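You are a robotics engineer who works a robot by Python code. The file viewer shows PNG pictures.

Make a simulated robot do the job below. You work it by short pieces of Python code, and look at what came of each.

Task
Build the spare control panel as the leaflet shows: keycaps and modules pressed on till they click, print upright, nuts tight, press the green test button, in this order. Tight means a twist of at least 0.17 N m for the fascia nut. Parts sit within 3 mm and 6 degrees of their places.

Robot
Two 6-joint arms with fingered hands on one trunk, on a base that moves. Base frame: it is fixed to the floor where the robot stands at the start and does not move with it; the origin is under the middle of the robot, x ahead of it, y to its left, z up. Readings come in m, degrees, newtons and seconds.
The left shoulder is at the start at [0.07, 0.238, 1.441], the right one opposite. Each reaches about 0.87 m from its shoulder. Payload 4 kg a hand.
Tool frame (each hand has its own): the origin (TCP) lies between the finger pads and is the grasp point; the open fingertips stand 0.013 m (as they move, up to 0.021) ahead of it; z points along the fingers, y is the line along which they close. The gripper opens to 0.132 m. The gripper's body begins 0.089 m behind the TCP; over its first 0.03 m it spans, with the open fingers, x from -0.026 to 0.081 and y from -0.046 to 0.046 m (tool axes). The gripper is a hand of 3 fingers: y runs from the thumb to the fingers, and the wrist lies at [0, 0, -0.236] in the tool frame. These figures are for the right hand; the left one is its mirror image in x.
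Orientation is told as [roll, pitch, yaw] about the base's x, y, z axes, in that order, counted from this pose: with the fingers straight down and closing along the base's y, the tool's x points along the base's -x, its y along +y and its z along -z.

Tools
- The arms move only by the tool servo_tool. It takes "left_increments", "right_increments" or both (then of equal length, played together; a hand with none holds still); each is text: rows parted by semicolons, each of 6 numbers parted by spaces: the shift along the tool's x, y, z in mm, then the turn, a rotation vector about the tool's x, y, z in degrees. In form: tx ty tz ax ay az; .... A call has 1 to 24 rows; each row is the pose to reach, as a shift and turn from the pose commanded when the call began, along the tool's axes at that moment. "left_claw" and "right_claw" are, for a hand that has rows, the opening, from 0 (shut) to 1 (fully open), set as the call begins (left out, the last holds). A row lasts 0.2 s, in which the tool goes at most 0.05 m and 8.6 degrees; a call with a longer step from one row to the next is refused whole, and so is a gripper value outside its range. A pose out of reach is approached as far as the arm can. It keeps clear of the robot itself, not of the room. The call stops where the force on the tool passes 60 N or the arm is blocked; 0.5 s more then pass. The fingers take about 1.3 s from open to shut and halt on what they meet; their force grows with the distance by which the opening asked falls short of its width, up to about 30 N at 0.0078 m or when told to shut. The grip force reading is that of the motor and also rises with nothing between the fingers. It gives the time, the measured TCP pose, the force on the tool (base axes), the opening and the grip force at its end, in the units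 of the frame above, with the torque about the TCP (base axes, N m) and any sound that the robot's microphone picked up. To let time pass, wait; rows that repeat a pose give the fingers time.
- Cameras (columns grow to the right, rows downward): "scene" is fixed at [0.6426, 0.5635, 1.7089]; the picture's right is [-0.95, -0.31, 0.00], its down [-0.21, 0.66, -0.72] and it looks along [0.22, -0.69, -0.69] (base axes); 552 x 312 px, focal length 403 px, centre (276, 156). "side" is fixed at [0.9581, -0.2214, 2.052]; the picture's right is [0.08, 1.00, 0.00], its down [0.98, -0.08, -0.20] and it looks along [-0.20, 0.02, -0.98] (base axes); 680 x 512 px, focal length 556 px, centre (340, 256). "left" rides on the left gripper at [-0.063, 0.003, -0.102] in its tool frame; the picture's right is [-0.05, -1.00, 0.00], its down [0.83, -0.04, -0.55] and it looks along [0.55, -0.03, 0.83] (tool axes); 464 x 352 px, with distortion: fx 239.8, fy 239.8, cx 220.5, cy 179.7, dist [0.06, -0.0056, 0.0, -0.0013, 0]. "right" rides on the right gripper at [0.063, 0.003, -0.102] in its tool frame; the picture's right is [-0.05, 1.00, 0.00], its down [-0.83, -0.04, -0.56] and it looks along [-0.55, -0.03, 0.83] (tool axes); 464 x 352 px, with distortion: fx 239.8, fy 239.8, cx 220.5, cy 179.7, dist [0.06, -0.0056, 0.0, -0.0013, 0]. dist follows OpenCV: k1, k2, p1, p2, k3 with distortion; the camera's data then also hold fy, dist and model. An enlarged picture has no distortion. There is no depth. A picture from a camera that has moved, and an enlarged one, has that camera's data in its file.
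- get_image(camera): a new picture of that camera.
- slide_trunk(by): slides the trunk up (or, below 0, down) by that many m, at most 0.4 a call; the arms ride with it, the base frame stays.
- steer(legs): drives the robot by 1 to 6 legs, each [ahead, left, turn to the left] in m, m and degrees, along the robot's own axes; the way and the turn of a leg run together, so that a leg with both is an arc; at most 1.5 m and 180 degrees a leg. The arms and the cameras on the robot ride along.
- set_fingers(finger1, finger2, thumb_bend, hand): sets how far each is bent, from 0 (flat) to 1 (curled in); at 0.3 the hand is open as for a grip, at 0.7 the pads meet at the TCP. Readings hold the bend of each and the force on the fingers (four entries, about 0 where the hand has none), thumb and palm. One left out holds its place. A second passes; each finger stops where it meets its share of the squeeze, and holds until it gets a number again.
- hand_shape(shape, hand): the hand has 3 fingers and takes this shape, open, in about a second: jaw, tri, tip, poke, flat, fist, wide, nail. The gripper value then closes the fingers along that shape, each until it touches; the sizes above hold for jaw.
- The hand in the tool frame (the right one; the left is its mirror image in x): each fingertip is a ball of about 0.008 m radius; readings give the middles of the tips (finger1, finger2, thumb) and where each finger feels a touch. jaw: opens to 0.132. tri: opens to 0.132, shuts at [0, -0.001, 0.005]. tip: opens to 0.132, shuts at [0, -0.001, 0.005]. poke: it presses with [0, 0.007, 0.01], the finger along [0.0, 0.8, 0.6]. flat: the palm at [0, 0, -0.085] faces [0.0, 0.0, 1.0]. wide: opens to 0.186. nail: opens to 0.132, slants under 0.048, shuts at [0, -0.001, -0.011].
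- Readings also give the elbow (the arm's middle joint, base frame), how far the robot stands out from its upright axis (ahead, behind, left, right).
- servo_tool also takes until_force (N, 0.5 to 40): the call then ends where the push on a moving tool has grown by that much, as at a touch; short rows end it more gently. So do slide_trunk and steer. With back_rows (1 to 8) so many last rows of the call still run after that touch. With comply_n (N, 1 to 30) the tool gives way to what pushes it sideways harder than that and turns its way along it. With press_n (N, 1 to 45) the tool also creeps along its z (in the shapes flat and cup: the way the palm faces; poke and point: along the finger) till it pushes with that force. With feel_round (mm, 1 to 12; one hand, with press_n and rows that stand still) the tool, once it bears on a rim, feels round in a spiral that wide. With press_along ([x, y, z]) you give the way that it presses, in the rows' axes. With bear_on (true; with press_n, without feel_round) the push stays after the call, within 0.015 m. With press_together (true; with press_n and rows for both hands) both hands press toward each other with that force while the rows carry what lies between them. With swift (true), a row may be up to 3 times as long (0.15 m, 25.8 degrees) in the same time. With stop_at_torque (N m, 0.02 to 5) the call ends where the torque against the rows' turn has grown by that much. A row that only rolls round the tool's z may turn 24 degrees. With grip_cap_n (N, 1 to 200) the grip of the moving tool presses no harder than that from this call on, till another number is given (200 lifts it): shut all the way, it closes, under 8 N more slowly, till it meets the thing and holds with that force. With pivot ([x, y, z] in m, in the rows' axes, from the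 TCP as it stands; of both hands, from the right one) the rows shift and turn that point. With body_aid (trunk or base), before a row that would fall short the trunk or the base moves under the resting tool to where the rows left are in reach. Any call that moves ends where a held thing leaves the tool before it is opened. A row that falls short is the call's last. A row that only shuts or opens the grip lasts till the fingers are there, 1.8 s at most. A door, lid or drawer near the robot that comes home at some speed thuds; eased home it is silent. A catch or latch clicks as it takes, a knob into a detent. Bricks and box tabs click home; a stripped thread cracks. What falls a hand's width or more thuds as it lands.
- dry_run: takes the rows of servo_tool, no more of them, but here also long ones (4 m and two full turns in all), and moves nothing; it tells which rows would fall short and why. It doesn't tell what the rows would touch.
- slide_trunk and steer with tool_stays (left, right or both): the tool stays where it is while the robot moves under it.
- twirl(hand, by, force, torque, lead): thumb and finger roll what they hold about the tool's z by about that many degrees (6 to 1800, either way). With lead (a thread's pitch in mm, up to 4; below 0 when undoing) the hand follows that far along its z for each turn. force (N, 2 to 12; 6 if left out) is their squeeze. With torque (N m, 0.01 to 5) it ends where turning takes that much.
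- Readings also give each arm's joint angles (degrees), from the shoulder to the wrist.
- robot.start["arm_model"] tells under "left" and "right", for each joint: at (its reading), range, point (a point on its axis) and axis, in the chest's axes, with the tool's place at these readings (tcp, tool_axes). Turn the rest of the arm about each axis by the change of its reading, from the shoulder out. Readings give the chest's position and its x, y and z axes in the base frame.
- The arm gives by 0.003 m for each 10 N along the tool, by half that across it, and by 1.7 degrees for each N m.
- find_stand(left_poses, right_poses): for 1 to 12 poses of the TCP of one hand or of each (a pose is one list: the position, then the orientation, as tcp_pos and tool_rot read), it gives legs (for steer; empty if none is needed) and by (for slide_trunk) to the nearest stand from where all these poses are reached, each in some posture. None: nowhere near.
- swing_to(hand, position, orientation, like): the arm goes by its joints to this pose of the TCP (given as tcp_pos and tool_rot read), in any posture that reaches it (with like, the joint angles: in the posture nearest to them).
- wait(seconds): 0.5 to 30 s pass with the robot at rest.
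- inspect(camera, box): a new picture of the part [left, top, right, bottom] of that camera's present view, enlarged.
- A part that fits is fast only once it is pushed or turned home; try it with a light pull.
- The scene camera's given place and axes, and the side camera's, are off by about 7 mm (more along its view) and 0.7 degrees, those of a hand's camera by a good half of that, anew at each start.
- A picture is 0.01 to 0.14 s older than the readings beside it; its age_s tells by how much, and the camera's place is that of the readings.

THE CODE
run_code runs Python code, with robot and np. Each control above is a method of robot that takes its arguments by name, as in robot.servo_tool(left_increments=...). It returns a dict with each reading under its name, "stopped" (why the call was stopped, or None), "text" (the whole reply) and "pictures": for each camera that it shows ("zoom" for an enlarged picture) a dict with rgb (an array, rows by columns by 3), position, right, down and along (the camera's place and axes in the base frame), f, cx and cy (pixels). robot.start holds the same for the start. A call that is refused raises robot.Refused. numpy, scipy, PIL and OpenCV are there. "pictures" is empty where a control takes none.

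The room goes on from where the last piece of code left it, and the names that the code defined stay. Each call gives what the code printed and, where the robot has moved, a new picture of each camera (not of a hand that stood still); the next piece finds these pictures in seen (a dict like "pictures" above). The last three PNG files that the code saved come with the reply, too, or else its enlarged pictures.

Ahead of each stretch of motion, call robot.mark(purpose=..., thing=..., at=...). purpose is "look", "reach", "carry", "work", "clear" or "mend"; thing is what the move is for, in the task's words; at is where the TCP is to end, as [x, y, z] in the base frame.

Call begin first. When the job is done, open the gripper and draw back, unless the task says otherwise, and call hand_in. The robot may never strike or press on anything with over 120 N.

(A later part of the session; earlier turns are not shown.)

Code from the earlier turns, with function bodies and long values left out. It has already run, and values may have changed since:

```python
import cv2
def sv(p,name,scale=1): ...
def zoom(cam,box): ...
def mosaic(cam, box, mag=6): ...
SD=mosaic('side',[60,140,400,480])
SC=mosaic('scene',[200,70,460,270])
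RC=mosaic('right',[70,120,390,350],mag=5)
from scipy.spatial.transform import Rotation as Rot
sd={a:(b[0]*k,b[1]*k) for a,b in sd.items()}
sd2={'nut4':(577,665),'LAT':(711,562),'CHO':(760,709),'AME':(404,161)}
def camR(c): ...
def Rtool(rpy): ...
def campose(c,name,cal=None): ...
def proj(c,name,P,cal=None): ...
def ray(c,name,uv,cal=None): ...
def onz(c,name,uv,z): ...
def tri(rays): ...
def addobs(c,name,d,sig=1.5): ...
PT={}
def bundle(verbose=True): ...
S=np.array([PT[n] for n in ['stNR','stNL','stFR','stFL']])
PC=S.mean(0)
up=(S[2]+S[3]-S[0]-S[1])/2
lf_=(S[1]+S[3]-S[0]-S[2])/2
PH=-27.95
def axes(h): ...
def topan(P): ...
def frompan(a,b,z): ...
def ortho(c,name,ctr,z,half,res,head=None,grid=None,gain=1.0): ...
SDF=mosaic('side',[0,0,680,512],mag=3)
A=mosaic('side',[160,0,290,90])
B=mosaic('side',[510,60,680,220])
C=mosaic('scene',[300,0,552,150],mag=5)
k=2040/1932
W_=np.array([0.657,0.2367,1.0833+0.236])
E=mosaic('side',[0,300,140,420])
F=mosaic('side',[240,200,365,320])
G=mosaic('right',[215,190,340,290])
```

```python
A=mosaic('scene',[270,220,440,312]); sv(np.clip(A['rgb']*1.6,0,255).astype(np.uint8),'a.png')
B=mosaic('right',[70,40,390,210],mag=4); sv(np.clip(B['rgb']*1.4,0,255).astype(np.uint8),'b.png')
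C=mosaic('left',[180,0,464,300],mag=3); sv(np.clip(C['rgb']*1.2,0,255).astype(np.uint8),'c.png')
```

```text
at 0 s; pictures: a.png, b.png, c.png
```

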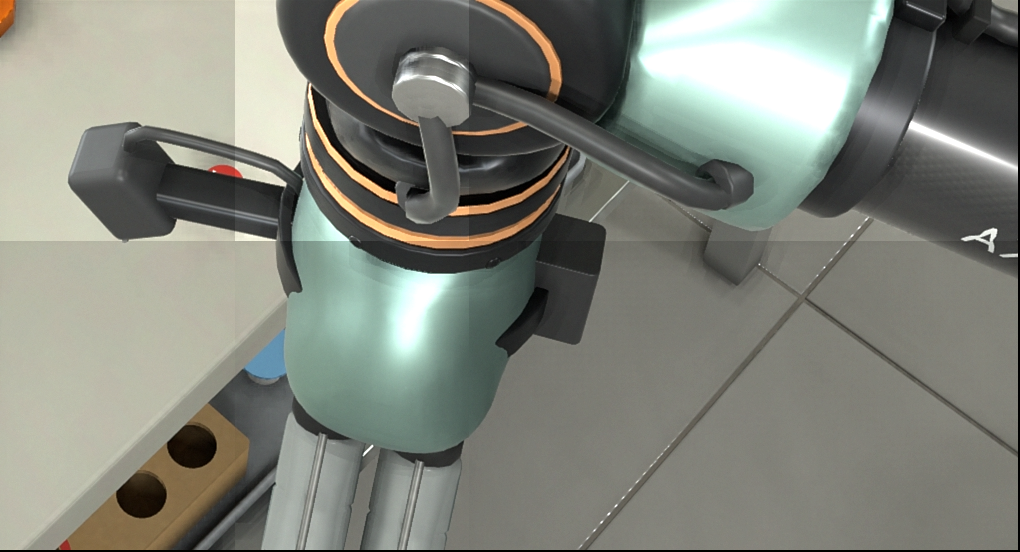

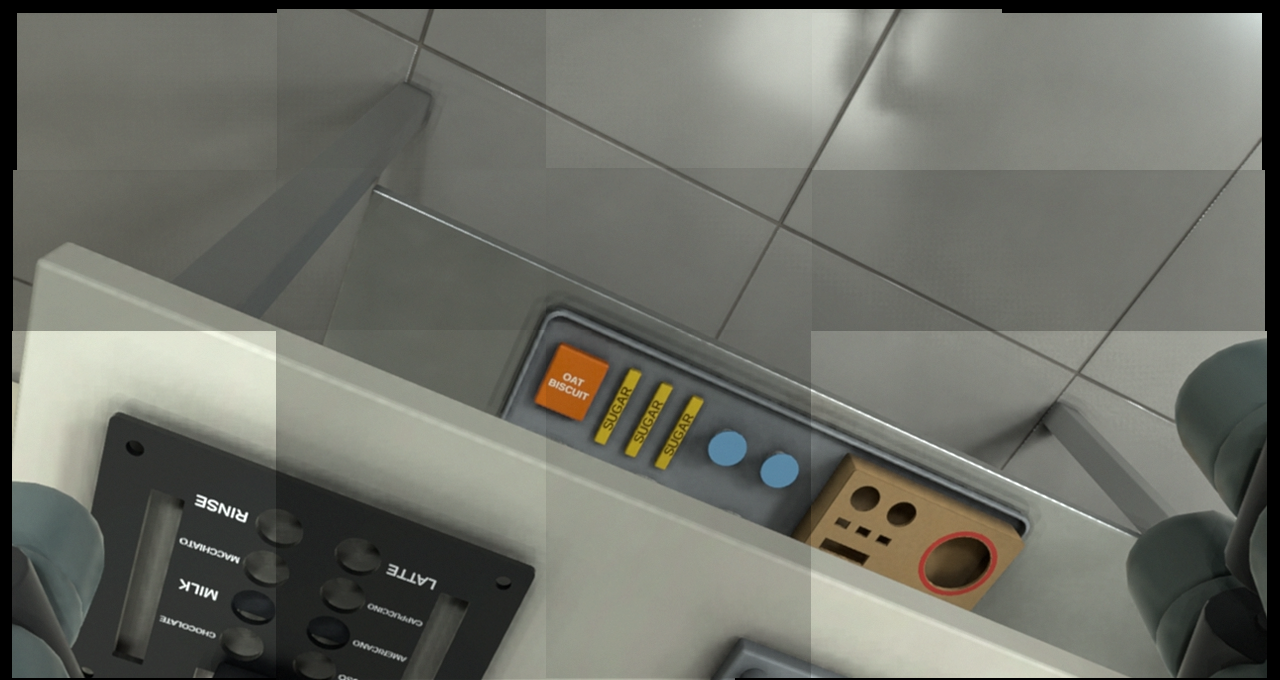

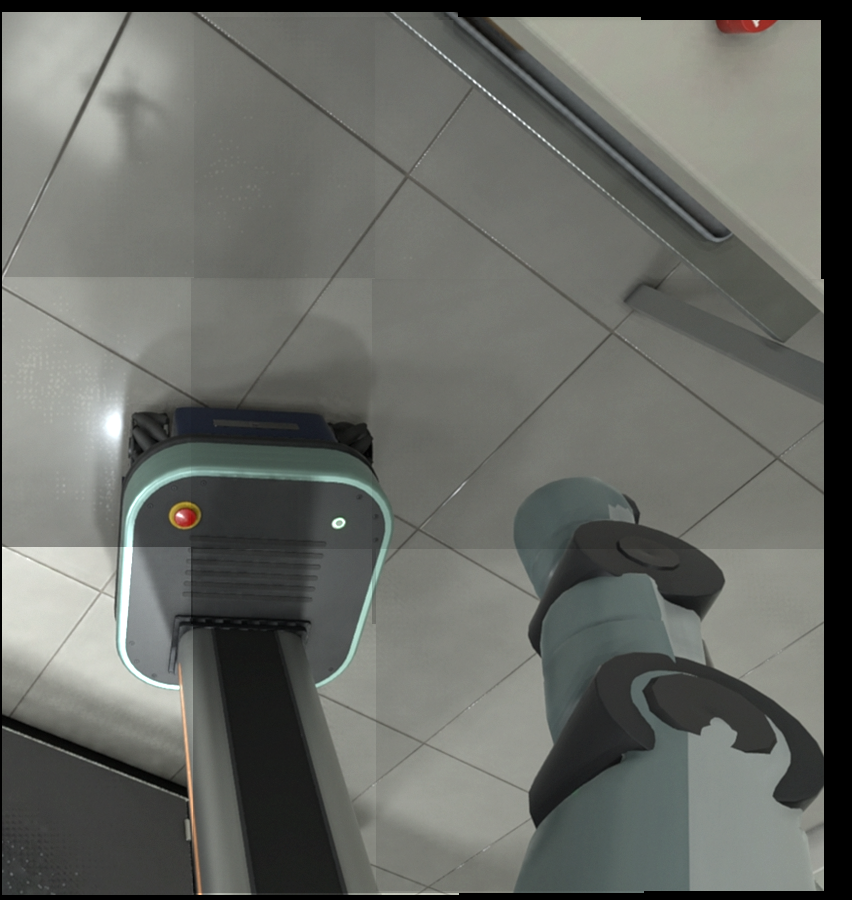

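```python
print('leg R',topan(onz(B,'right',(407,83),0)),topan(onz(B,'right',(431,95),0)))
print('leg L',topan(onz(B,'right',(1060,402),0)),topan(onz(C,'left',(628,299),0)),topan(onz(C,'left',(640,285),0)))
for z in [0.2,.25,.3,.35,.4,.45,.5]:
    print(z,topan(onz(B,'right',(375,189),z)),topan(onz(B,'right',(1130,532),z)),topan(onz(C,'left',(392,13),z)),topan(onz(C,'left',(782,341),z)))
print('box holes',topan(tri([ray(B,'right',(865,498)),ray(A,'scene',(191,445))])),topan(tri([ray(B,'right',(902,514)),ray(A,'scene',(141,494))])))
es=tri([ray(C,'left',(184,517)),ray(SDF,'side',(418.5*3,127*3))]); lamp=tri([ray(C,'left',(339,523)),ray(SDF,'side',(351*3,132.5*3))])
print('estop',es,'lamp',lamp)
print('front top',onz(SDF,'side',(385*3,152*3),lamp[2]),'bumper',onz(SDF,'side',(385*3,175*3),0.05),onz(C,'left',(250,408),0.05))
print('wheel',onz(C,'left',(135,413),0.05),onz(C,'left',(370,425),0.05))
print('column',onz(C,'left',(240,626),lamp[2]),onz(SDF,'side',(380*3,76*3),lamp[2]))
print('cabinet',topan(onz(C,'left',(2,716),0)),topan(onz(C,'left',(186,790),0)))
```

```text
leg R [ 0.4127 -0.0931  0.    ] [ 0.3844 -0.0928  0.    ]
leg L [-0.5039 -0.0948  0.    ] [ 0.3974 -0.082   0.    ] [ 0.3951 -0.0577  0.    ]
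0.2 [ 0.3894 -0.0286  0.2   ] [-0.5613 -0.0329  0.2   ] [-0.2363 -0.0358  0.2   ] [ 0.4825 -0.034   0.2   ]
0.25 [ 0.3841 -0.0434  0.25  ] [-0.5183 -0.0474  0.25  ] [-0.2482 -0.0454  0.25  ] [ 0.434  -0.0437  0.25  ]
0.3 [ 0.3788 -0.0582  0.3   ] [-0.4752 -0.062   0.3   ] [-0.2601 -0.055   0.3   ] [ 0.3856 -0.0533  0.3   ]
0.35 [ 0.3735 -0.0729  0.35  ] [-0.4322 -0.0765  0.35  ] [-0.272  -0.0645  0.35  ] [ 0.3371 -0.063   0.35  ]
0.4 [ 0.3683 -0.0877  0.4   ] [-0.3891 -0.0911  0.4   ] [-0.2839 -0.0741  0.4   ] [ 0.2887 -0.0727  0.4   ]
0.45 [ 0.363  -0.1025  0.45  ] [-0.3461 -0.1056  0.45  ] [-0.2958 -0.0837  0.45  ] [ 0.2402 -0.0823  0.45  ]
0.5 [ 0.3577 -0.1172  0.5   ] [-0.303  -0.1202  0.5   ] [-0.3077 -0.0933  0.5   ] [ 0.1918 -0.092   0.5   ]
box holes [-0.1599  0.0028  0.3537] [-0.2037  0.0023  0.3547]
estop [0.147  0.1188 0.2679] lamp [ 0.1511 -0.1151  0.2718]
front top [ 0.2261 -0.0035  0.2718] bumper [0.2278 0.0145 0.05  ] [ 0.2398 -0.0017  0.05  ]
wheel [0.2206 0.1916 0.05  ] [ 0.2195 -0.2116  0.05  ]
column [-0.0522  0.0036  0.2718] [-0.0596  0.0061  0.2718]
cabinet [-0.049  -1.4815  0.    ] [ 0.4775 -1.4861  0.    ]
at 0 s; pictures: none, as the robot has not moved
```

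```python
def crop(c,box,s=3,gain=1.4):
    l,t,r,b=[int(x) for x in box]
    im=cv2.resize(c['rgb'][t:b,l:r],None,fx=s,fy=s,interpolation=cv2.INTER_CUBIC)
    d={k:v for k,v in c.items() if k!='rgb'}; d.update(rgb=np.clip(im*float(gain),0,255).astype(np.uint8),f=c['f']*s,cx=(c['cx']-l)*s,cy=(c['cy']-t)*s); return d
A=crop(SC,(210,290,480,560),4); sv(A,'a.png')
B=crop(SC,(480,70,1010,410),3); sv(B,'b.png')
C=crop(RC,(640,880,1000,1110),4); sv(C,'c.png')
```

```text
at 0 s; pictures: a.png, b.png, c.png
```

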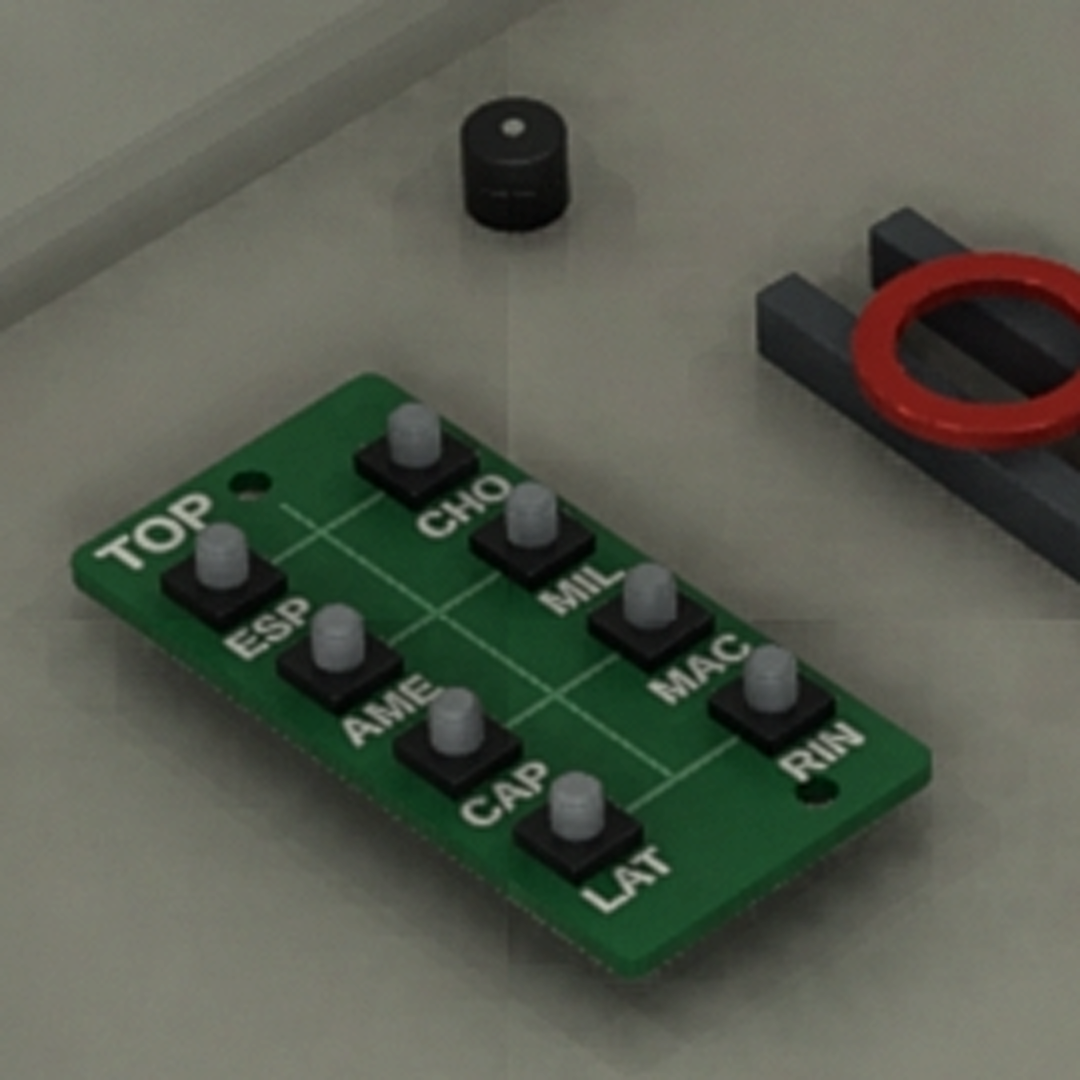

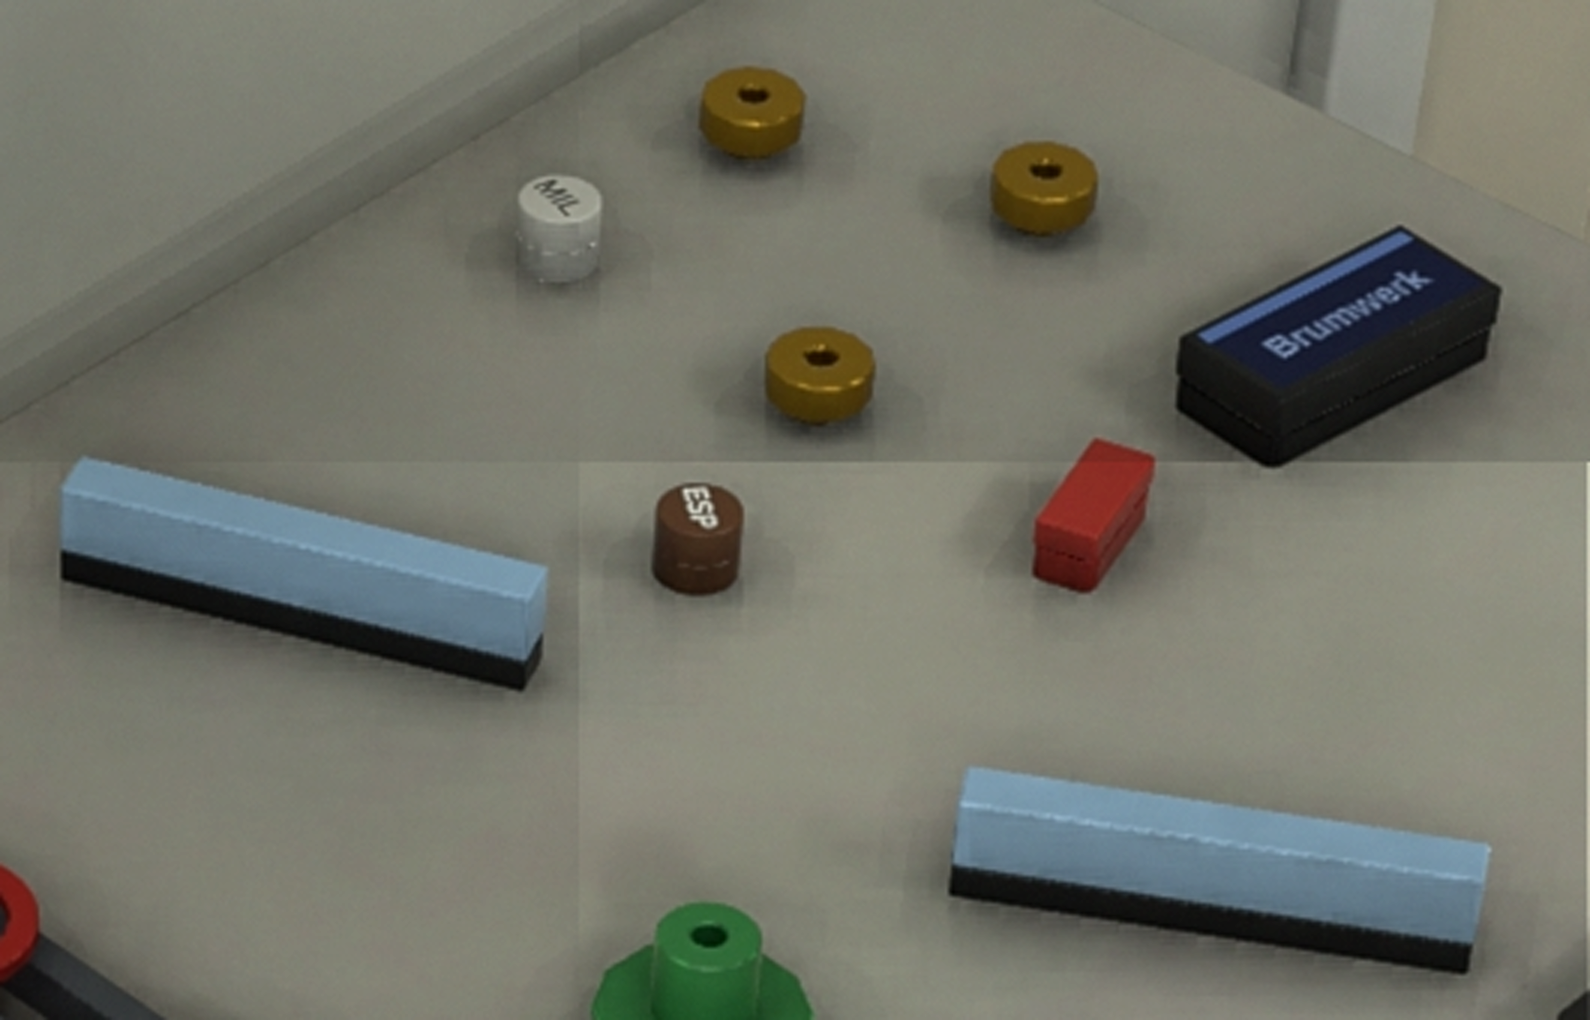

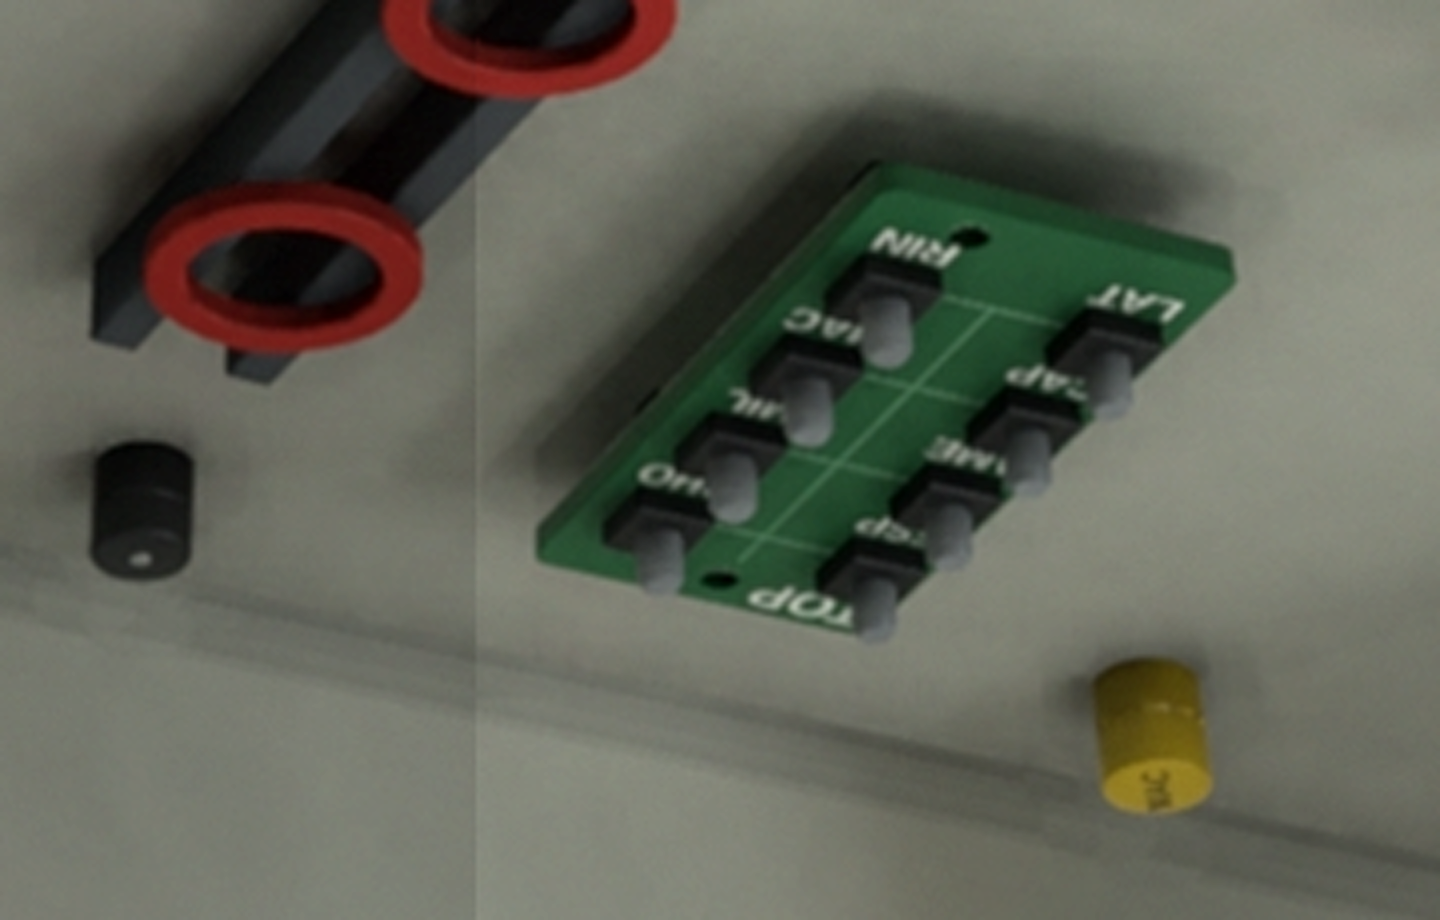

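```python
A2=crop(SD,(1120,1370,1480,1800),3); sv(A2,'a.png')
B2=crop(SD,(180,700,900,1580),2); sv(B2,'b.png')
```

```text
at 0 s; pictures: a.png, b.png
```

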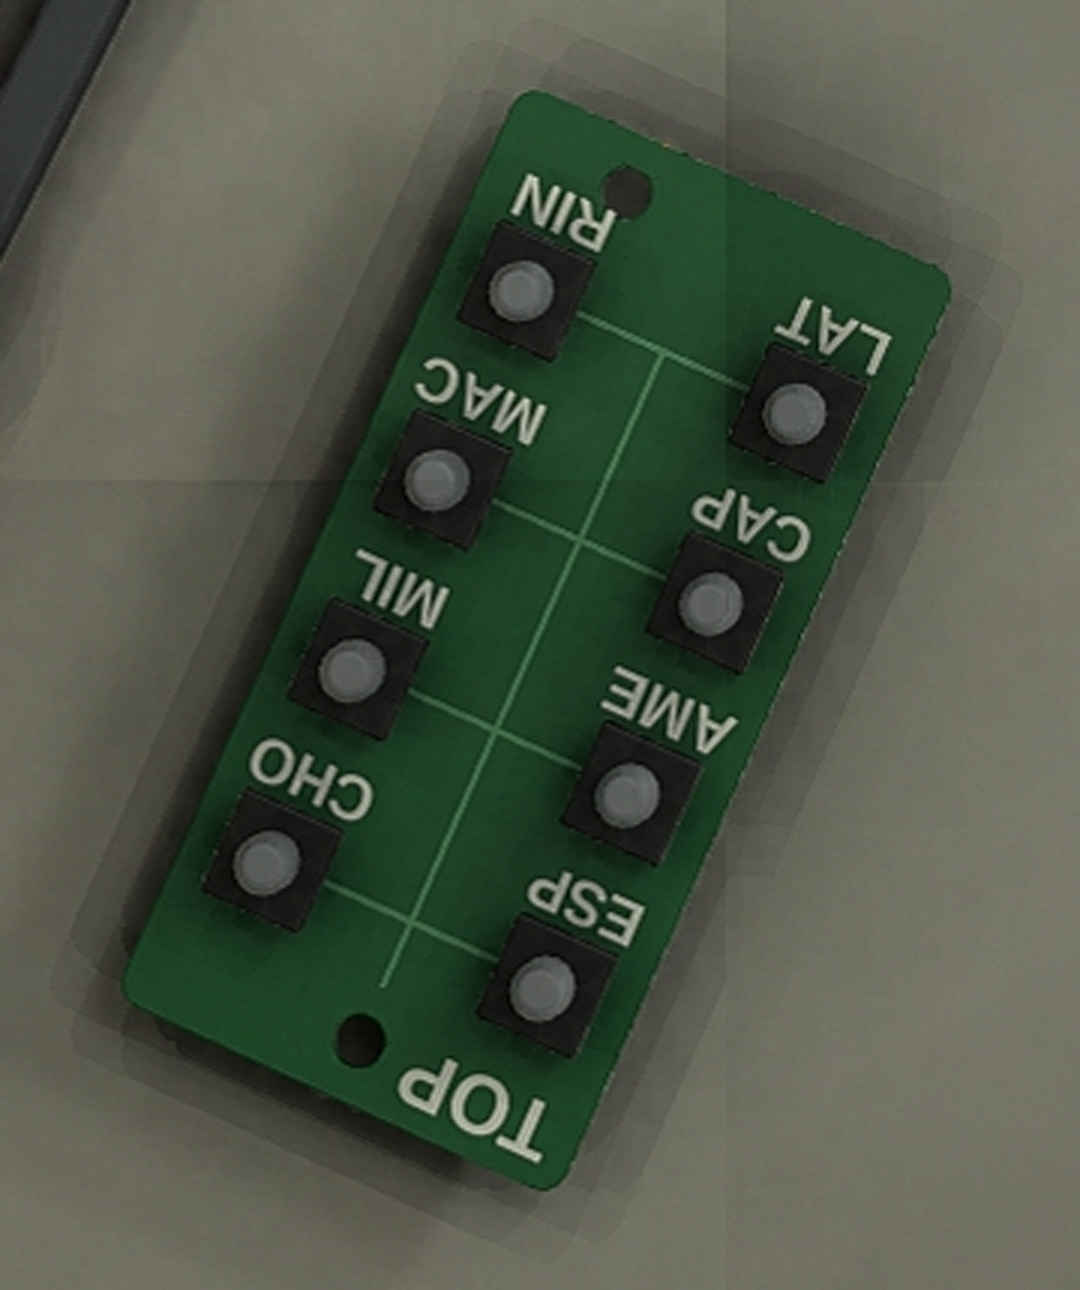

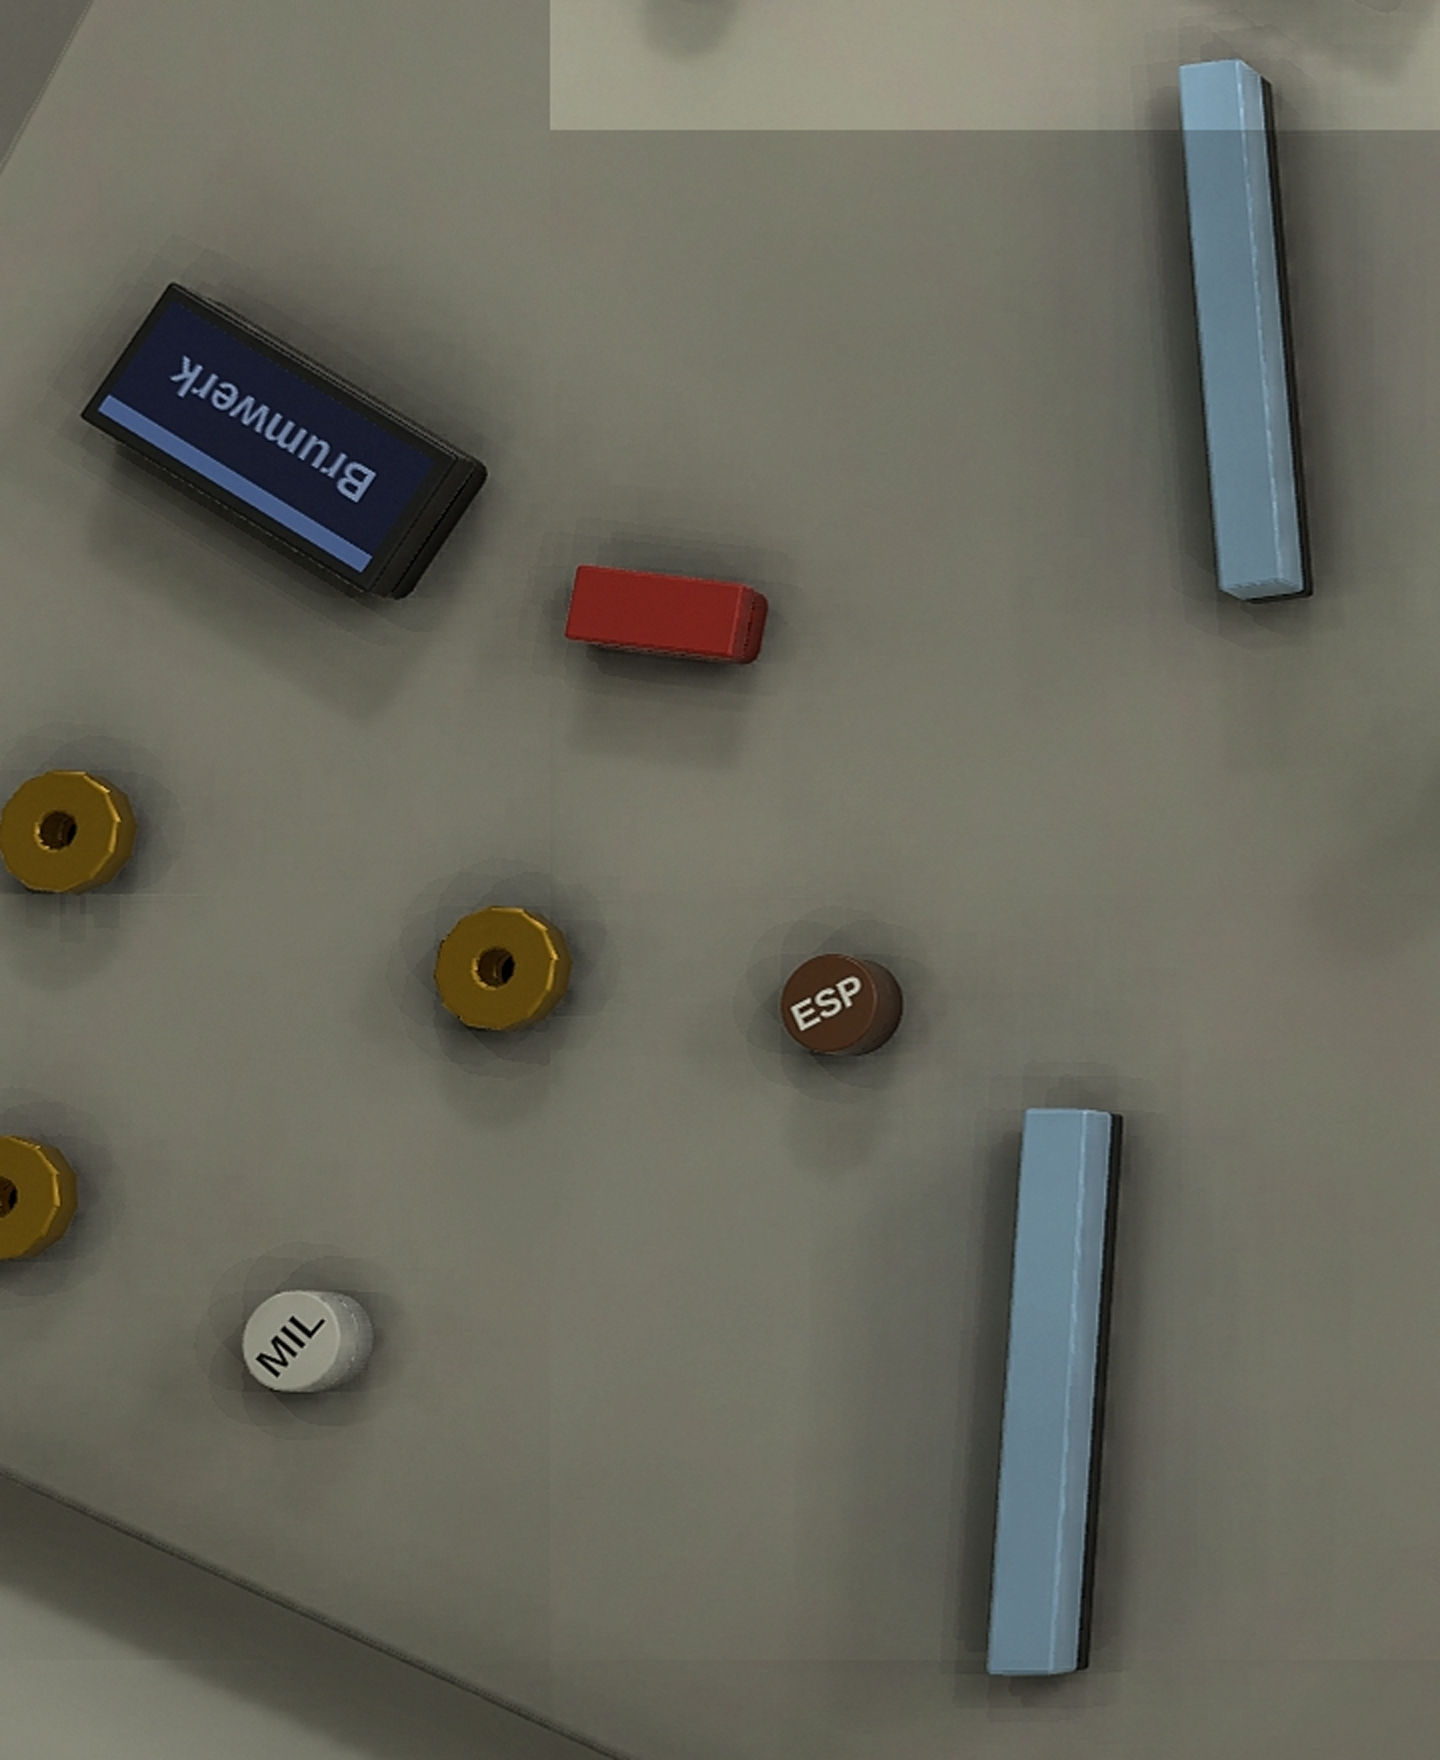

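```python
addobs(A2,'side',{'bhN':(628,192),'bhF':(360,1039),'pRIN':(520,291),'pMAC':(436,479),'pMIL':(351,670),'pCHO':(266,862),'pLAT':(795,413),'pCAP':(711,604),'pAME':(627,795),'pESP':(542,988),'xN':(662,353),'xF':(411,922)},sig=3)
addobs(A,'scene',{'bhN':(817,790),'bhF':(250,482),'pRIN':(771,657),'pMAC':(650,575),'pMIL':(532,494),'pCHO':(414,414),'pLAT':(576,784),'pCAP':(456,700),'pAME':(338,616),'pESP':(221,534),'xN':(674,776),'xF':(322,532)},sig=4)
addobs(C,'right',{'bhN':(968,237),'bhF':(719,580),'pRIN':(888,356),'pMAC':(810,435),'pMIL':(734,511),'pCHO':(661,584),'pLAT':(1110,408),'pCAP':(1031,486),'pAME':(953,560),'pESP':(877,632),'xN':(991,310)},sig=6)
addobs(B2,'side',{'dNR':(173,283),'dFR':(81,415),'dFL':(366,590),'dNL':(455,457),'rNR':(579,566),'rFR':(565,638),'rFL':(731,657),'rNL':(743,584),'b1NR':(1179,66),'b1NL':(1241,60),'b1FR':(1219,588),'b1FL':(1279,581),'b2NR':(1026,1109),'b2NL':(1087,1109),'b2FR':(987,1673),'b2FL':(1052,1673)},sig=3)
addobs(B,'scene',{'dNR':(1501,287),'dFR':(1402,227),'dFL':(1179,340),'dNL':(1277,401),'rNR':(1155,455),'rFR':(1099,438),'rFL':(1035,517),'rNL':(1091,535),'b1NR':(1489,845),'b1NL':(1483,881),'b1FR':(969,767),'b1FL':(962,803),'b2NR':(547,567),'b2NL':(529,600),'b2FR':(85,458),'b2FL':(63,487)},sig=4)
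F2=crop(F,(0,0,750,720),2); G2=crop(G,(0,0,750,600),2)
addobs(F2,'side',{'uNRo':(502,313),'uNRi':(586,349),'uFRo':(271,808),'uFRi':(355,845),'uNLi':(1135,579),'uNLo':(1220,615),'uFLi':(911,1085),'uFLo':(996,1121),'midR':(693,563),'midL':(900,649),'dbNR':(499,883),'dbNL':(785,1005),'dbFR':(455,975),'dbFL':(746,1099),'plNR':(466,149),'plNL':(1383,532),'plFR':(108,908)},sig=3)
addobs(G2,'right',{'uNRi':(612,372),'uFRo':(241,723),'uFRi':(320,741),'uNLi':(1163,571),'uNLo':(1241,597),'uFLi':(836,908),'uFLo':(908,925),'midR':(696,544),'midL':(897,608),'dbNR':(463,767),'dbNL':(725,850),'dbFR':(413,828),'dbFL':(673,906),'plNR':(492,152),'plNL':(1419,496),'plFR':(71,748)},sig=4)
sg=bundle()
def show(ns):
    for n in ns: print(n,np.round(topan(PT[n])*1000,1))
show([n for n in PT if n not in sd and n not in sd2])
for cam,c,uv in [('scene',B,(700,592)),('scene',B,(525,689))]: pass
print('bar2 bottom corner',topan(tri([ray(B,'scene',(525,690)),ray(B2,'side',(1123,1115))])))
print('bar1 bottom corner',topan(tri([ray(B,'scene',(1468,973)),ray(B2,'side',(1272,82))])),topan(tri([ray(B,'scene',(949,893)),ray(B2,'side',(1313,595))])))
```

```text
side [ 2.0221 -0.2509 -1.0455] [ 0.4704  0.1219 -0.0562] +- [3.2 3.3 4.7]
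scene [-0.5435 -0.4822  3.0465] [0.5539 0.0798 0.4382] +- [3.2 3.  4.8]
right [-0.3614 -0.1981 -0.3445] [-0.0228  0.1957  0.0322] +- [2.1 2.1 3.2]
left [-0. -0.  0.] [-0.  0. -0.] +- [2.2 2.2 3.8]
rms 0.266562605049685
b1FL [171.  187.4 830.2]
b1FR [180.4 193.  830.5]
b1NL [220.9 102.7 831.6]
b1NR [231.  108.4 831.2]
b2FL [120.7 378.  830.6]
b2FR [131.6 382.7 829.6]
b2NL [159.7 287.2 830.5]
b2NR [169.8 291.6 830.8]
bhF [-78.9 359.2 822.9]
bhN [-67.  257.9 823. ]
dFL [326.4 256.1 824.2]
dFR [390.3 248.1 824.8]
dNL [322.4 227.7 825.5]
dNR [386.  219.4 826. ]
dbFL [-29.6  66.7 824.5]
dbFR [ 29.4  67.  825.3]
dbNL [-29.2  47.7 824.9]
dbNR [ 29.2  47.8 825. ]
midL [-21.2 -22.9 824.6]
midR [ 21.3 -22.4 825.5]
pAME [-96.9 320.4 833.5]
pCAP [-96.9 296.7 833.5]
pCHO [-61.2 344.2 833.5]
pESP [-96.9 344.2 833.5]
pLAT [-96.8 272.8 833.5]
pMAC [-61.1 296.6 833.6]
pMIL [-61.1 320.4 833.6]
pRIN [-61.1 272.9 833.7]
plFR [ 95.6  80.6 818.8]
plNL [-95.2 -81.3 818.3]
plNR [ 95.8 -80.7 819.7]
rFL [259.5 240.2 822.7]
rFR [289.9 249.1 821.7]
rNL [263.3 227.6 823.1]
rNR [293.3 236.4 822.4]
uFLi [-57.   52.2 826.4]
uFLo [-74.1  52.  825.2]
uFRi [ 57.1  52.1 825.2]
uFRo [ 74.   52.2 826.9]
uNLi [-56.7 -52.5 827. ]
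uNLo [-74.1 -52.6 826.5]
uNRi [ 57.  -52.3 826.3]
xF [-78.7 344.8 822.4]
xN [-78.8 273.4 823.2]
bar2 bottom corner [0.1595 0.2869 0.8083]
bar1 bottom corner [0.221  0.1023 0.8091] [0.1701 0.187  0.8088]
at 0 s; pictures: none, as the robot has not moved
```

```python
AM=robot.start['arm_model']
def fk(q,hand='right',full=False):
    m=AM[hand]; R=np.eye(3); t=np.zeros(3); pts=[]; axs=[]
    for i in range(7):
        p=np.array(m['point'][i]); a=np.array(m['axis'][i],float)
        pts.append(R@p+t); axs.append(R@a)
        if i==2: continue
        a/=np.linalg.norm(a); Ri=Rot.from_rotvec(a*np.radians(q[i]-m['at'][i])).as_matrix()
        t=t+R@(p-Ri@p); R=R@Ri
    P=R@np.array(m['tcp'])+t; Rt=R@np.array(m['tool_axes']).T
    return (P,Rt,pts,axs) if full else (P,Rt)
IDX=[0,1,3,4,5,6]
def ik(P,R,q0,hand='right',it=40):
    q=np.array(q0,float); rg=np.array(AM[hand]['range'])
    for _ in range(it):
        p,r,pts,axs=fk(q,hand,True)
        e=np.r_[P-p,0.2*Rot.from_matrix(R@r.T).as_rotvec()]
        if np.linalg.norm(e)<2e-4: break
        J=np.array([np.r_[np.cross(axs[i],p-pts[i]),0.2*axs[i]] for i in IDX]).T
        dq=np.degrees(J.T@np.linalg.solve(J@J.T+1e-4*np.eye(6),e)); dq*=min(1,20/np.abs(dq).max())
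        q[IDX]+=dq; q[IDX]=np.clip(q[IDX],rg[IDX,0]-np.array([0,0,0,0,0,200]),rg[IDX,1]+np.array([0,0,0,0,0,200]))
    return q,np.linalg.norm(e)
# closed form for the wrist point (right arm), to scan stands
L1,L2=0.322,0.317
def armq(d):
    # d: wrist - shoulder in chest axes; returns q2,q4(approx), wrist bend, elbow
    D=np.linalg.norm(d); c=(D*D-L1*L1-L2*L2)/(2*L1*L2)
    if abs(c)>1: return None
    e=np.arccos(c); k=L1+L2*c; s=-d[1]/k
    if abs(s)>1: return None
    q2=np.arcsin(s); a=k*np.cos(q2); b=L2*np.sin(e)
    q1=np.arctan2(d[0],-d[2])-np.arctan2(b,a)
    el=L1*np.array([np.cos(q2)*np.sin(q1),-np.sin(q2),-np.cos(q2)*np.cos(q1)])
    fa=(d-el)/L2; bend=np.degrees(np.arccos(-fa[2]))
    return np.degrees(q1),np.degrees(q2),np.degrees(e),bend,el
print(armq(np.array([0.3372-0.0662,-0.3856+0.2363,-0.1193])))
parts={'relay':(276,238),'buz':(2,393),'bar1':(201,148),'bar2':(145,335),'pcb':(-79,308),'disp':(356,238),'LAT':(-445,32),'CAP':(124,124),'AME':(-258,-81),'ESP':(214,289),'RIN':(334,116),'MAC':(-173,391),'MIL':(275,382),'CHO':(-486,82),'fas':(300,22),'n1':(359,318),'n2':(274,308),'n3':(337,381),'n4':(-408,96),'btn':(-197,126)}
pan=[(83,68),(-83,68),(83,-68),(-83,-68)]
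def okpt(st,uv,z):
    u,v,h,H=st; h=np.radians(h); ah=np.array([-np.sin(h),np.cos(h)]); le=np.array([-np.cos(h),-np.sin(h)])
    w=np.array(uv)/1000-np.array([u,v]); d=np.array([w@ah-0.069,w@le+0.238,z+0.236-H])
    r=armq(d)
    if r is None: return False
    q1,q2,q4,bend,el=r
    return -60<q1 and -20<q2<80 and 18<q4<138 and bend<111 and H+el[2]>0.95
res=[]
for h in range(0,91,10):
    hr=np.radians(h); ext=max(0.14*np.cos(hr)+0.11*np.sin(hr)+0.105,0.23*np.cos(hr)+0.21*np.sin(hr)-0.02)
    for v in [-0.057-ext-0.025,-0.057-ext-0.06]:
        for u in np.arange(-0.4,0.5,0.03):
            for H in [1.2,1.25,1.3,1.35,1.4,1.44]:
                st=(u,v,h,H)
                if not all(okpt(st,p,z) for p in pan for z in (0.83,0.90)): continue
                ok=[n for n,p in parts.items() if okpt(st,p,0.82) and okpt(st,p,0.89)]
                res.append((len(ok),st,ok))
res.sort(key=lambda r:-r[0])
for r in res[:14]: print(r[0],np.round(r[1],3),[n for n in parts if n not in r[2]])
for n in ['buz','MAC','LAT','CHO','n4','AME','pcb']:
    rr=[r for r in res if n in r[2]]
    print(n,len(rr),[(np.round(r[1],2),r[2]) for r in rr[:1]])
```

```text
(np.float64(-5.52530303878193), np.float64(58.17714828802442), np.float64(117.48227117634066), np.float64(99.02018468067413), array([-0.0163, -0.2736, -0.169 ]))
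12 [ 0.32  -0.338 70.     1.44 ] ['buz', 'pcb', 'LAT', 'AME', 'MAC', 'CHO', 'n4', 'btn']
12 [ 0.35  -0.338 70.     1.44 ] ['buz', 'pcb', 'LAT', 'AME', 'MAC', 'CHO', 'n4', 'btn']
12 [ 0.38  -0.338 70.     1.44 ] ['buz', 'pcb', 'LAT', 'AME', 'MAC', 'CHO', 'n4', 'btn']
12 [ 0.41  -0.338 70.     1.4  ] ['buz', 'pcb', 'LAT', 'AME', 'MAC', 'CHO', 'n4', 'btn']
11 [ 0.38  -0.338 70.     1.4  ] ['buz', 'pcb', 'disp', 'LAT', 'AME', 'MAC', 'CHO', 'n4', 'btn']
11 [ 0.38  -0.373 70.     1.4  ] ['buz', 'pcb', 'disp', 'LAT', 'AME', 'MAC', 'CHO', 'n4', 'btn']
11 [ 0.41 -0.32 80.    1.44] ['buz', 'pcb', 'disp', 'LAT', 'AME', 'MAC', 'CHO', 'n4', 'btn']
10 [ 0.14  -0.394 60.     1.44 ] ['buz', 'pcb', 'LAT', 'RIN', 'MAC', 'MIL', 'CHO', 'fas', 'n3', 'n4']
10 [ 0.2   -0.338 70.     1.44 ] ['relay', 'buz', 'disp', 'LAT', 'RIN', 'MAC', 'CHO', 'fas', 'n1', 'n4']
10 [ 0.29  -0.338 70.     1.44 ] ['buz', 'pcb', 'disp', 'LAT', 'AME', 'RIN', 'MAC', 'CHO', 'n4', 'btn']
10 [ 0.32  -0.373 70.     1.44 ] ['buz', 'pcb', 'LAT', 'AME', 'MAC', 'MIL', 'CHO', 'n3', 'n4', 'btn']
10 [ 0.35  -0.373 70.     1.4  ] ['buz', 'pcb', 'disp', 'LAT', 'AME', 'RIN', 'MAC', 'CHO', 'n4', 'btn']
10 [ 0.44 -0.32 80.    1.4 ] ['buz', 'pcb', 'disp', 'LAT', 'AME', 'MAC', 'CHO', 'n1', 'n4', 'btn']
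10 [ 0.38  -0.355 80.     1.44 ] ['buz', 'pcb', 'disp', 'LAT', 'AME', 'RIN', 'MAC', 'CHO', 'n4', 'btn']
buz 31 [(array([ 0.11, -0.34, 70.  ,  1.44]), ['buz', 'bar2', 'pcb', 'CAP', 'AME', 'MIL', 'btn'])]
MAC 0 []
LAT 0 []
CHO 0 []
n4 0 []
AME 76 [(array([ 0.14, -0.39, 60.  ,  1.44]), ['relay', 'bar1', 'bar2', 'disp', 'CAP', 'AME', 'ESP', 'n1', 'n2', 'btn'])]
pcb 96 [(array([ 0.2 , -0.34, 70.  ,  1.44]), ['bar1', 'bar2', 'pcb', 'CAP', 'AME', 'ESP', 'MIL', 'n2', 'n3', 'btn'])]
at 0 s; pictures: none, as the robot has not moved
```

```python
f1,f2=np.radians(5.48),np.radians(5.27)
def armq(d):
    D=np.linalg.norm(d); c=(D*D-L1*L1-L2*L2)/(2*L1*L2)
    if abs(c)>1: return None
    q4=np.arccos(c)+f1+f2
    k=L1*np.cos(f1)+L2*np.cos(q4-f2); b=L1*np.sin(f1)+L2*np.sin(q4-f2); s=-d[1]/k
    if abs(s)>1: return None
    q2=np.arcsin(s); a=k*np.cos(q2)
    q1=np.arctan2(d[0],-d[2])-np.arctan2(b,a)
    def rot(x,kk):
        z=-kk*np.cos(q2); return np.array([x*np.cos(q1)-z*np.sin(q1),-kk*np.sin(q2),x*np.sin(q1)+z*np.cos(q1)])
    el=rot(L1*np.sin(f1),L1*np.cos(f1)); fa=rot(np.sin(q4),np.cos(q4))
    return np.degrees(q1),np.degrees(q2),np.degrees(q4),np.degrees(np.arccos(-fa[2])),el
print(armq(np.array([0.3372-0.0662,-0.3856+0.2363,-0.1193])))
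def okpt(st,uv,z):
    u,v,h,H=st; h=np.radians(h); ah=np.array([-np.sin(h),np.cos(h)]); le=np.array([-np.cos(h),-np.sin(h)])
    w=np.array(uv)/1000-np.array([u,v]); d=np.array([w@ah-0.069,w@le+0.238,z+0.236-H])
    r=armq(d)
    if r is None: return False
    q1,q2,q4,bend,el=r
    return -60<q1 and -20<q2<72 and 24<q4<138 and 25<bend<111 and H+el[2]>0.97
res=[]
for h in range(0,91,10):
    hr=np.radians(h); ext=max(0.14*np.cos(hr)+0.11*np.sin(hr)+0.105,0.23*np.cos(hr)+0.21*np.sin(hr)-0.02)
    for v in [-0.057-ext-0.025,-0.057-ext-0.07,-0.057-ext-0.12]:
        for u in np.arange(-0.5,0.5,0.03):
            for H in [1.15,1.2,1.25,1.3,1.35,1.4,1.44]:
                st=(u,v,h,H)
                p_=all(okpt(st,p,z) for p in pan for z in (0.83,0.90)); c_=all(okpt(st,p,z) for p in [(-44,-30),(44,-30),(0,30),(0,-54)] for z in (0.83,0.90))
                ok=[n for n,p in parts.items() if okpt(st,p,0.82) and okpt(st,p,0.88)]
                res.append((len(ok),st,ok,p_,c_))
res.sort(key=lambda r:-r[0])
for r in [r for r in res if r[3]][:8]: print(r[0],np.round(r[1],3),[n for n in parts if n not in r[2]])
print()
for r in [r for r in res if r[4]][:8]: print(r[0],np.round(r[1],3),[n for n in parts if n not in r[2]])
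for n in ['buz','MAC','LAT','CHO','n4','AME','pcb']:
    rr=[r for r in res if n in r[2] and r[4]]
    print(n,len(rr),[(np.round(r[1],2),r[2]) for r in rr[:2]])
    rr=[r for r in res if n in r[2]]
    print('   only',len(rr),[(np.round(r[1],2),r[2]) for r in rr[:1]])
```

```text
None
11 [ 0.37  -0.338 70.     1.44 ] ['buz', 'pcb', 'disp', 'LAT', 'AME', 'MAC', 'CHO', 'n4', 'btn']
10 [ 0.34  -0.338 70.     1.44 ] ['buz', 'pcb', 'disp', 'LAT', 'AME', 'MAC', 'CHO', 'n1', 'n4', 'btn']
10 [ 0.43 -0.32 80.    1.44] ['buz', 'pcb', 'disp', 'LAT', 'AME', 'MAC', 'CHO', 'n1', 'n4', 'btn']
9 [ 0.28  -0.404 60.     1.44 ] ['buz', 'bar2', 'pcb', 'LAT', 'AME', 'MAC', 'MIL', 'CHO', 'n3', 'n4', 'btn']
9 [ 0.31  -0.404 60.     1.44 ] ['buz', 'bar2', 'pcb', 'LAT', 'AME', 'MAC', 'MIL', 'CHO', 'n3', 'n4', 'btn']
9 [ 0.31  -0.338 70.     1.44 ] ['buz', 'pcb', 'disp', 'LAT', 'AME', 'RIN', 'MAC', 'CHO', 'n1', 'n4', 'btn']
9 [ 0.37  -0.383 70.     1.4  ] ['buz', 'pcb', 'disp', 'LAT', 'AME', 'RIN', 'MAC', 'CHO', 'n1', 'n4', 'btn']
8 [ 0.25  -0.404 60.     1.44 ] ['buz', 'bar2', 'pcb', 'LAT', 'AME', 'RIN', 'MAC', 'MIL', 'CHO', 'n3', 'n4', 'btn']

12 [ 0.4   -0.338 70.     1.44 ] ['buz', 'pcb', 'LAT', 'AME', 'MAC', 'CHO', 'n4', 'btn']
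11 [ 0.37  -0.338 70.     1.44 ] ['buz', 'pcb', 'disp', 'LAT', 'AME', 'MAC', 'CHO', 'n4', 'btn']
11 [ 0.43  -0.338 70.     1.44 ] ['buz', 'bar2', 'pcb', 'LAT', 'AME', 'MAC', 'CHO', 'n4', 'btn']
11 [ 0.46  -0.338 70.     1.4  ] ['buz', 'bar2', 'pcb', 'LAT', 'AME', 'MAC', 'CHO', 'n4', 'btn']
11 [ 0.49  -0.338 70.     1.35 ] ['buz', 'pcb', 'disp', 'LAT', 'AME', 'MAC', 'CHO', 'n4', 'btn']
11 [ 0.49 -0.32 80.    1.44] ['buz', 'bar2', 'pcb', 'LAT', 'AME', 'MAC', 'CHO', 'n4', 'btn']
10 [ 0.34  -0.338 70.     1.44 ] ['buz', 'pcb', 'disp', 'LAT', 'AME', 'MAC', 'CHO', 'n1', 'n4', 'btn']
10 [ 0.4   -0.338 70.     1.4  ] ['buz', 'pcb', 'disp', 'LAT', 'AME', 'MAC', 'CHO', 'n1', 'n4', 'btn']
buz 28 [(array([ 0.13, -0.34, 70.  ,  1.44]), ['buz', 'pcb', 'CAP', 'AME', 'MIL', 'btn']), (array([ 0.1 , -0.34, 70.  ,  1.44]), ['buz', 'pcb', 'AME', 'MIL', 'btn'])]
   only 494 [(array([-0.02, -0.37, 30.  ,  1.25]), ['buz', 'bar2', 'pcb', 'CAP', 'ESP', 'MIL', 'n1', 'n2', 'n3'])]
MAC 0 []
   only 507 [(array([-0.05, -0.34, 70.  ,  1.44]), ['buz', 'pcb', 'LAT', 'AME', 'MAC', 'CHO', 'n4', 'btn'])]
LAT 3 [(array([-0.5 , -0.44, 10.  ,  1.44]), ['LAT', 'AME', 'CHO', 'n4', 'btn']), (array([-0.47, -0.44, 10.  ,  1.44]), ['LAT', 'AME', 'CHO', 'n4', 'btn'])]
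   only 1021 [(array([-0.05, -0.34, 70.  ,  1.44]), ['buz', 'pcb', 'LAT', 'AME', 'MAC', 'CHO', 'n4', 'btn'])]
CHO 2 [(array([-0.5 , -0.44, 10.  ,  1.44]), ['LAT', 'AME', 'CHO', 'n4', 'btn']), (array([-0.47, -0.44, 10.  ,  1.44]), ['LAT', 'AME', 'CHO', 'n4', 'btn'])]
   only 1019 [(array([-0.05, -0.34, 70.  ,  1.44]), ['buz', 'pcb', 'LAT', 'AME', 'MAC', 'CHO', 'n4', 'btn'])]
n4 14 [(array([-0.5 , -0.44, 10.  ,  1.44]), ['LAT', 'AME', 'CHO', 'n4', 'btn']), (array([-0.47, -0.44, 10.  ,  1.44]), ['LAT', 'AME', 'CHO', 'n4', 'btn'])]
   only 1148 [(array([-0.05, -0.34, 70.  ,  1.44]), ['buz', 'pcb', 'LAT', 'AME', 'MAC', 'CHO', 'n4', 'btn'])]
AME 157 [(array([ 0.16, -0.4 , 60.  ,  1.44]), ['bar1', 'bar2', 'CAP', 'AME', 'ESP', 'n1', 'n2']), (array([ 0.16, -0.34, 70.  ,  1.44]), ['bar2', 'pcb', 'CAP', 'AME', 'MIL', 'n3', 'btn'])]
   only 861 [(array([-0.05, -0.34, 70.  ,  1.44]), ['buz', 'pcb', 'LAT', 'AME', 'MAC', 'CHO', 'n4', 'btn'])]
pcb 104 [(array([-0.08, -0.37, 30.  ,  1.4 ]), ['relay', 'bar1', 'bar2', 'pcb', 'disp', 'CAP', 'ESP', 'n2', 'btn']), (array([-0.11, -0.37, 30.  ,  1.4 ]), ['relay', 'bar1', 'bar2', 'pcb', 'disp', 'CAP', 'ESP', 'btn'])]
   only 1253 [(array([-0.08, -0.36, 20.  ,  1.3 ]), ['relay', 'bar1', 'bar2', 'pcb', 'disp', 'CAP', 'ESP', 'n1', 'n2'])]
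at 0 s; pictures: none, as the robot has not moved
```

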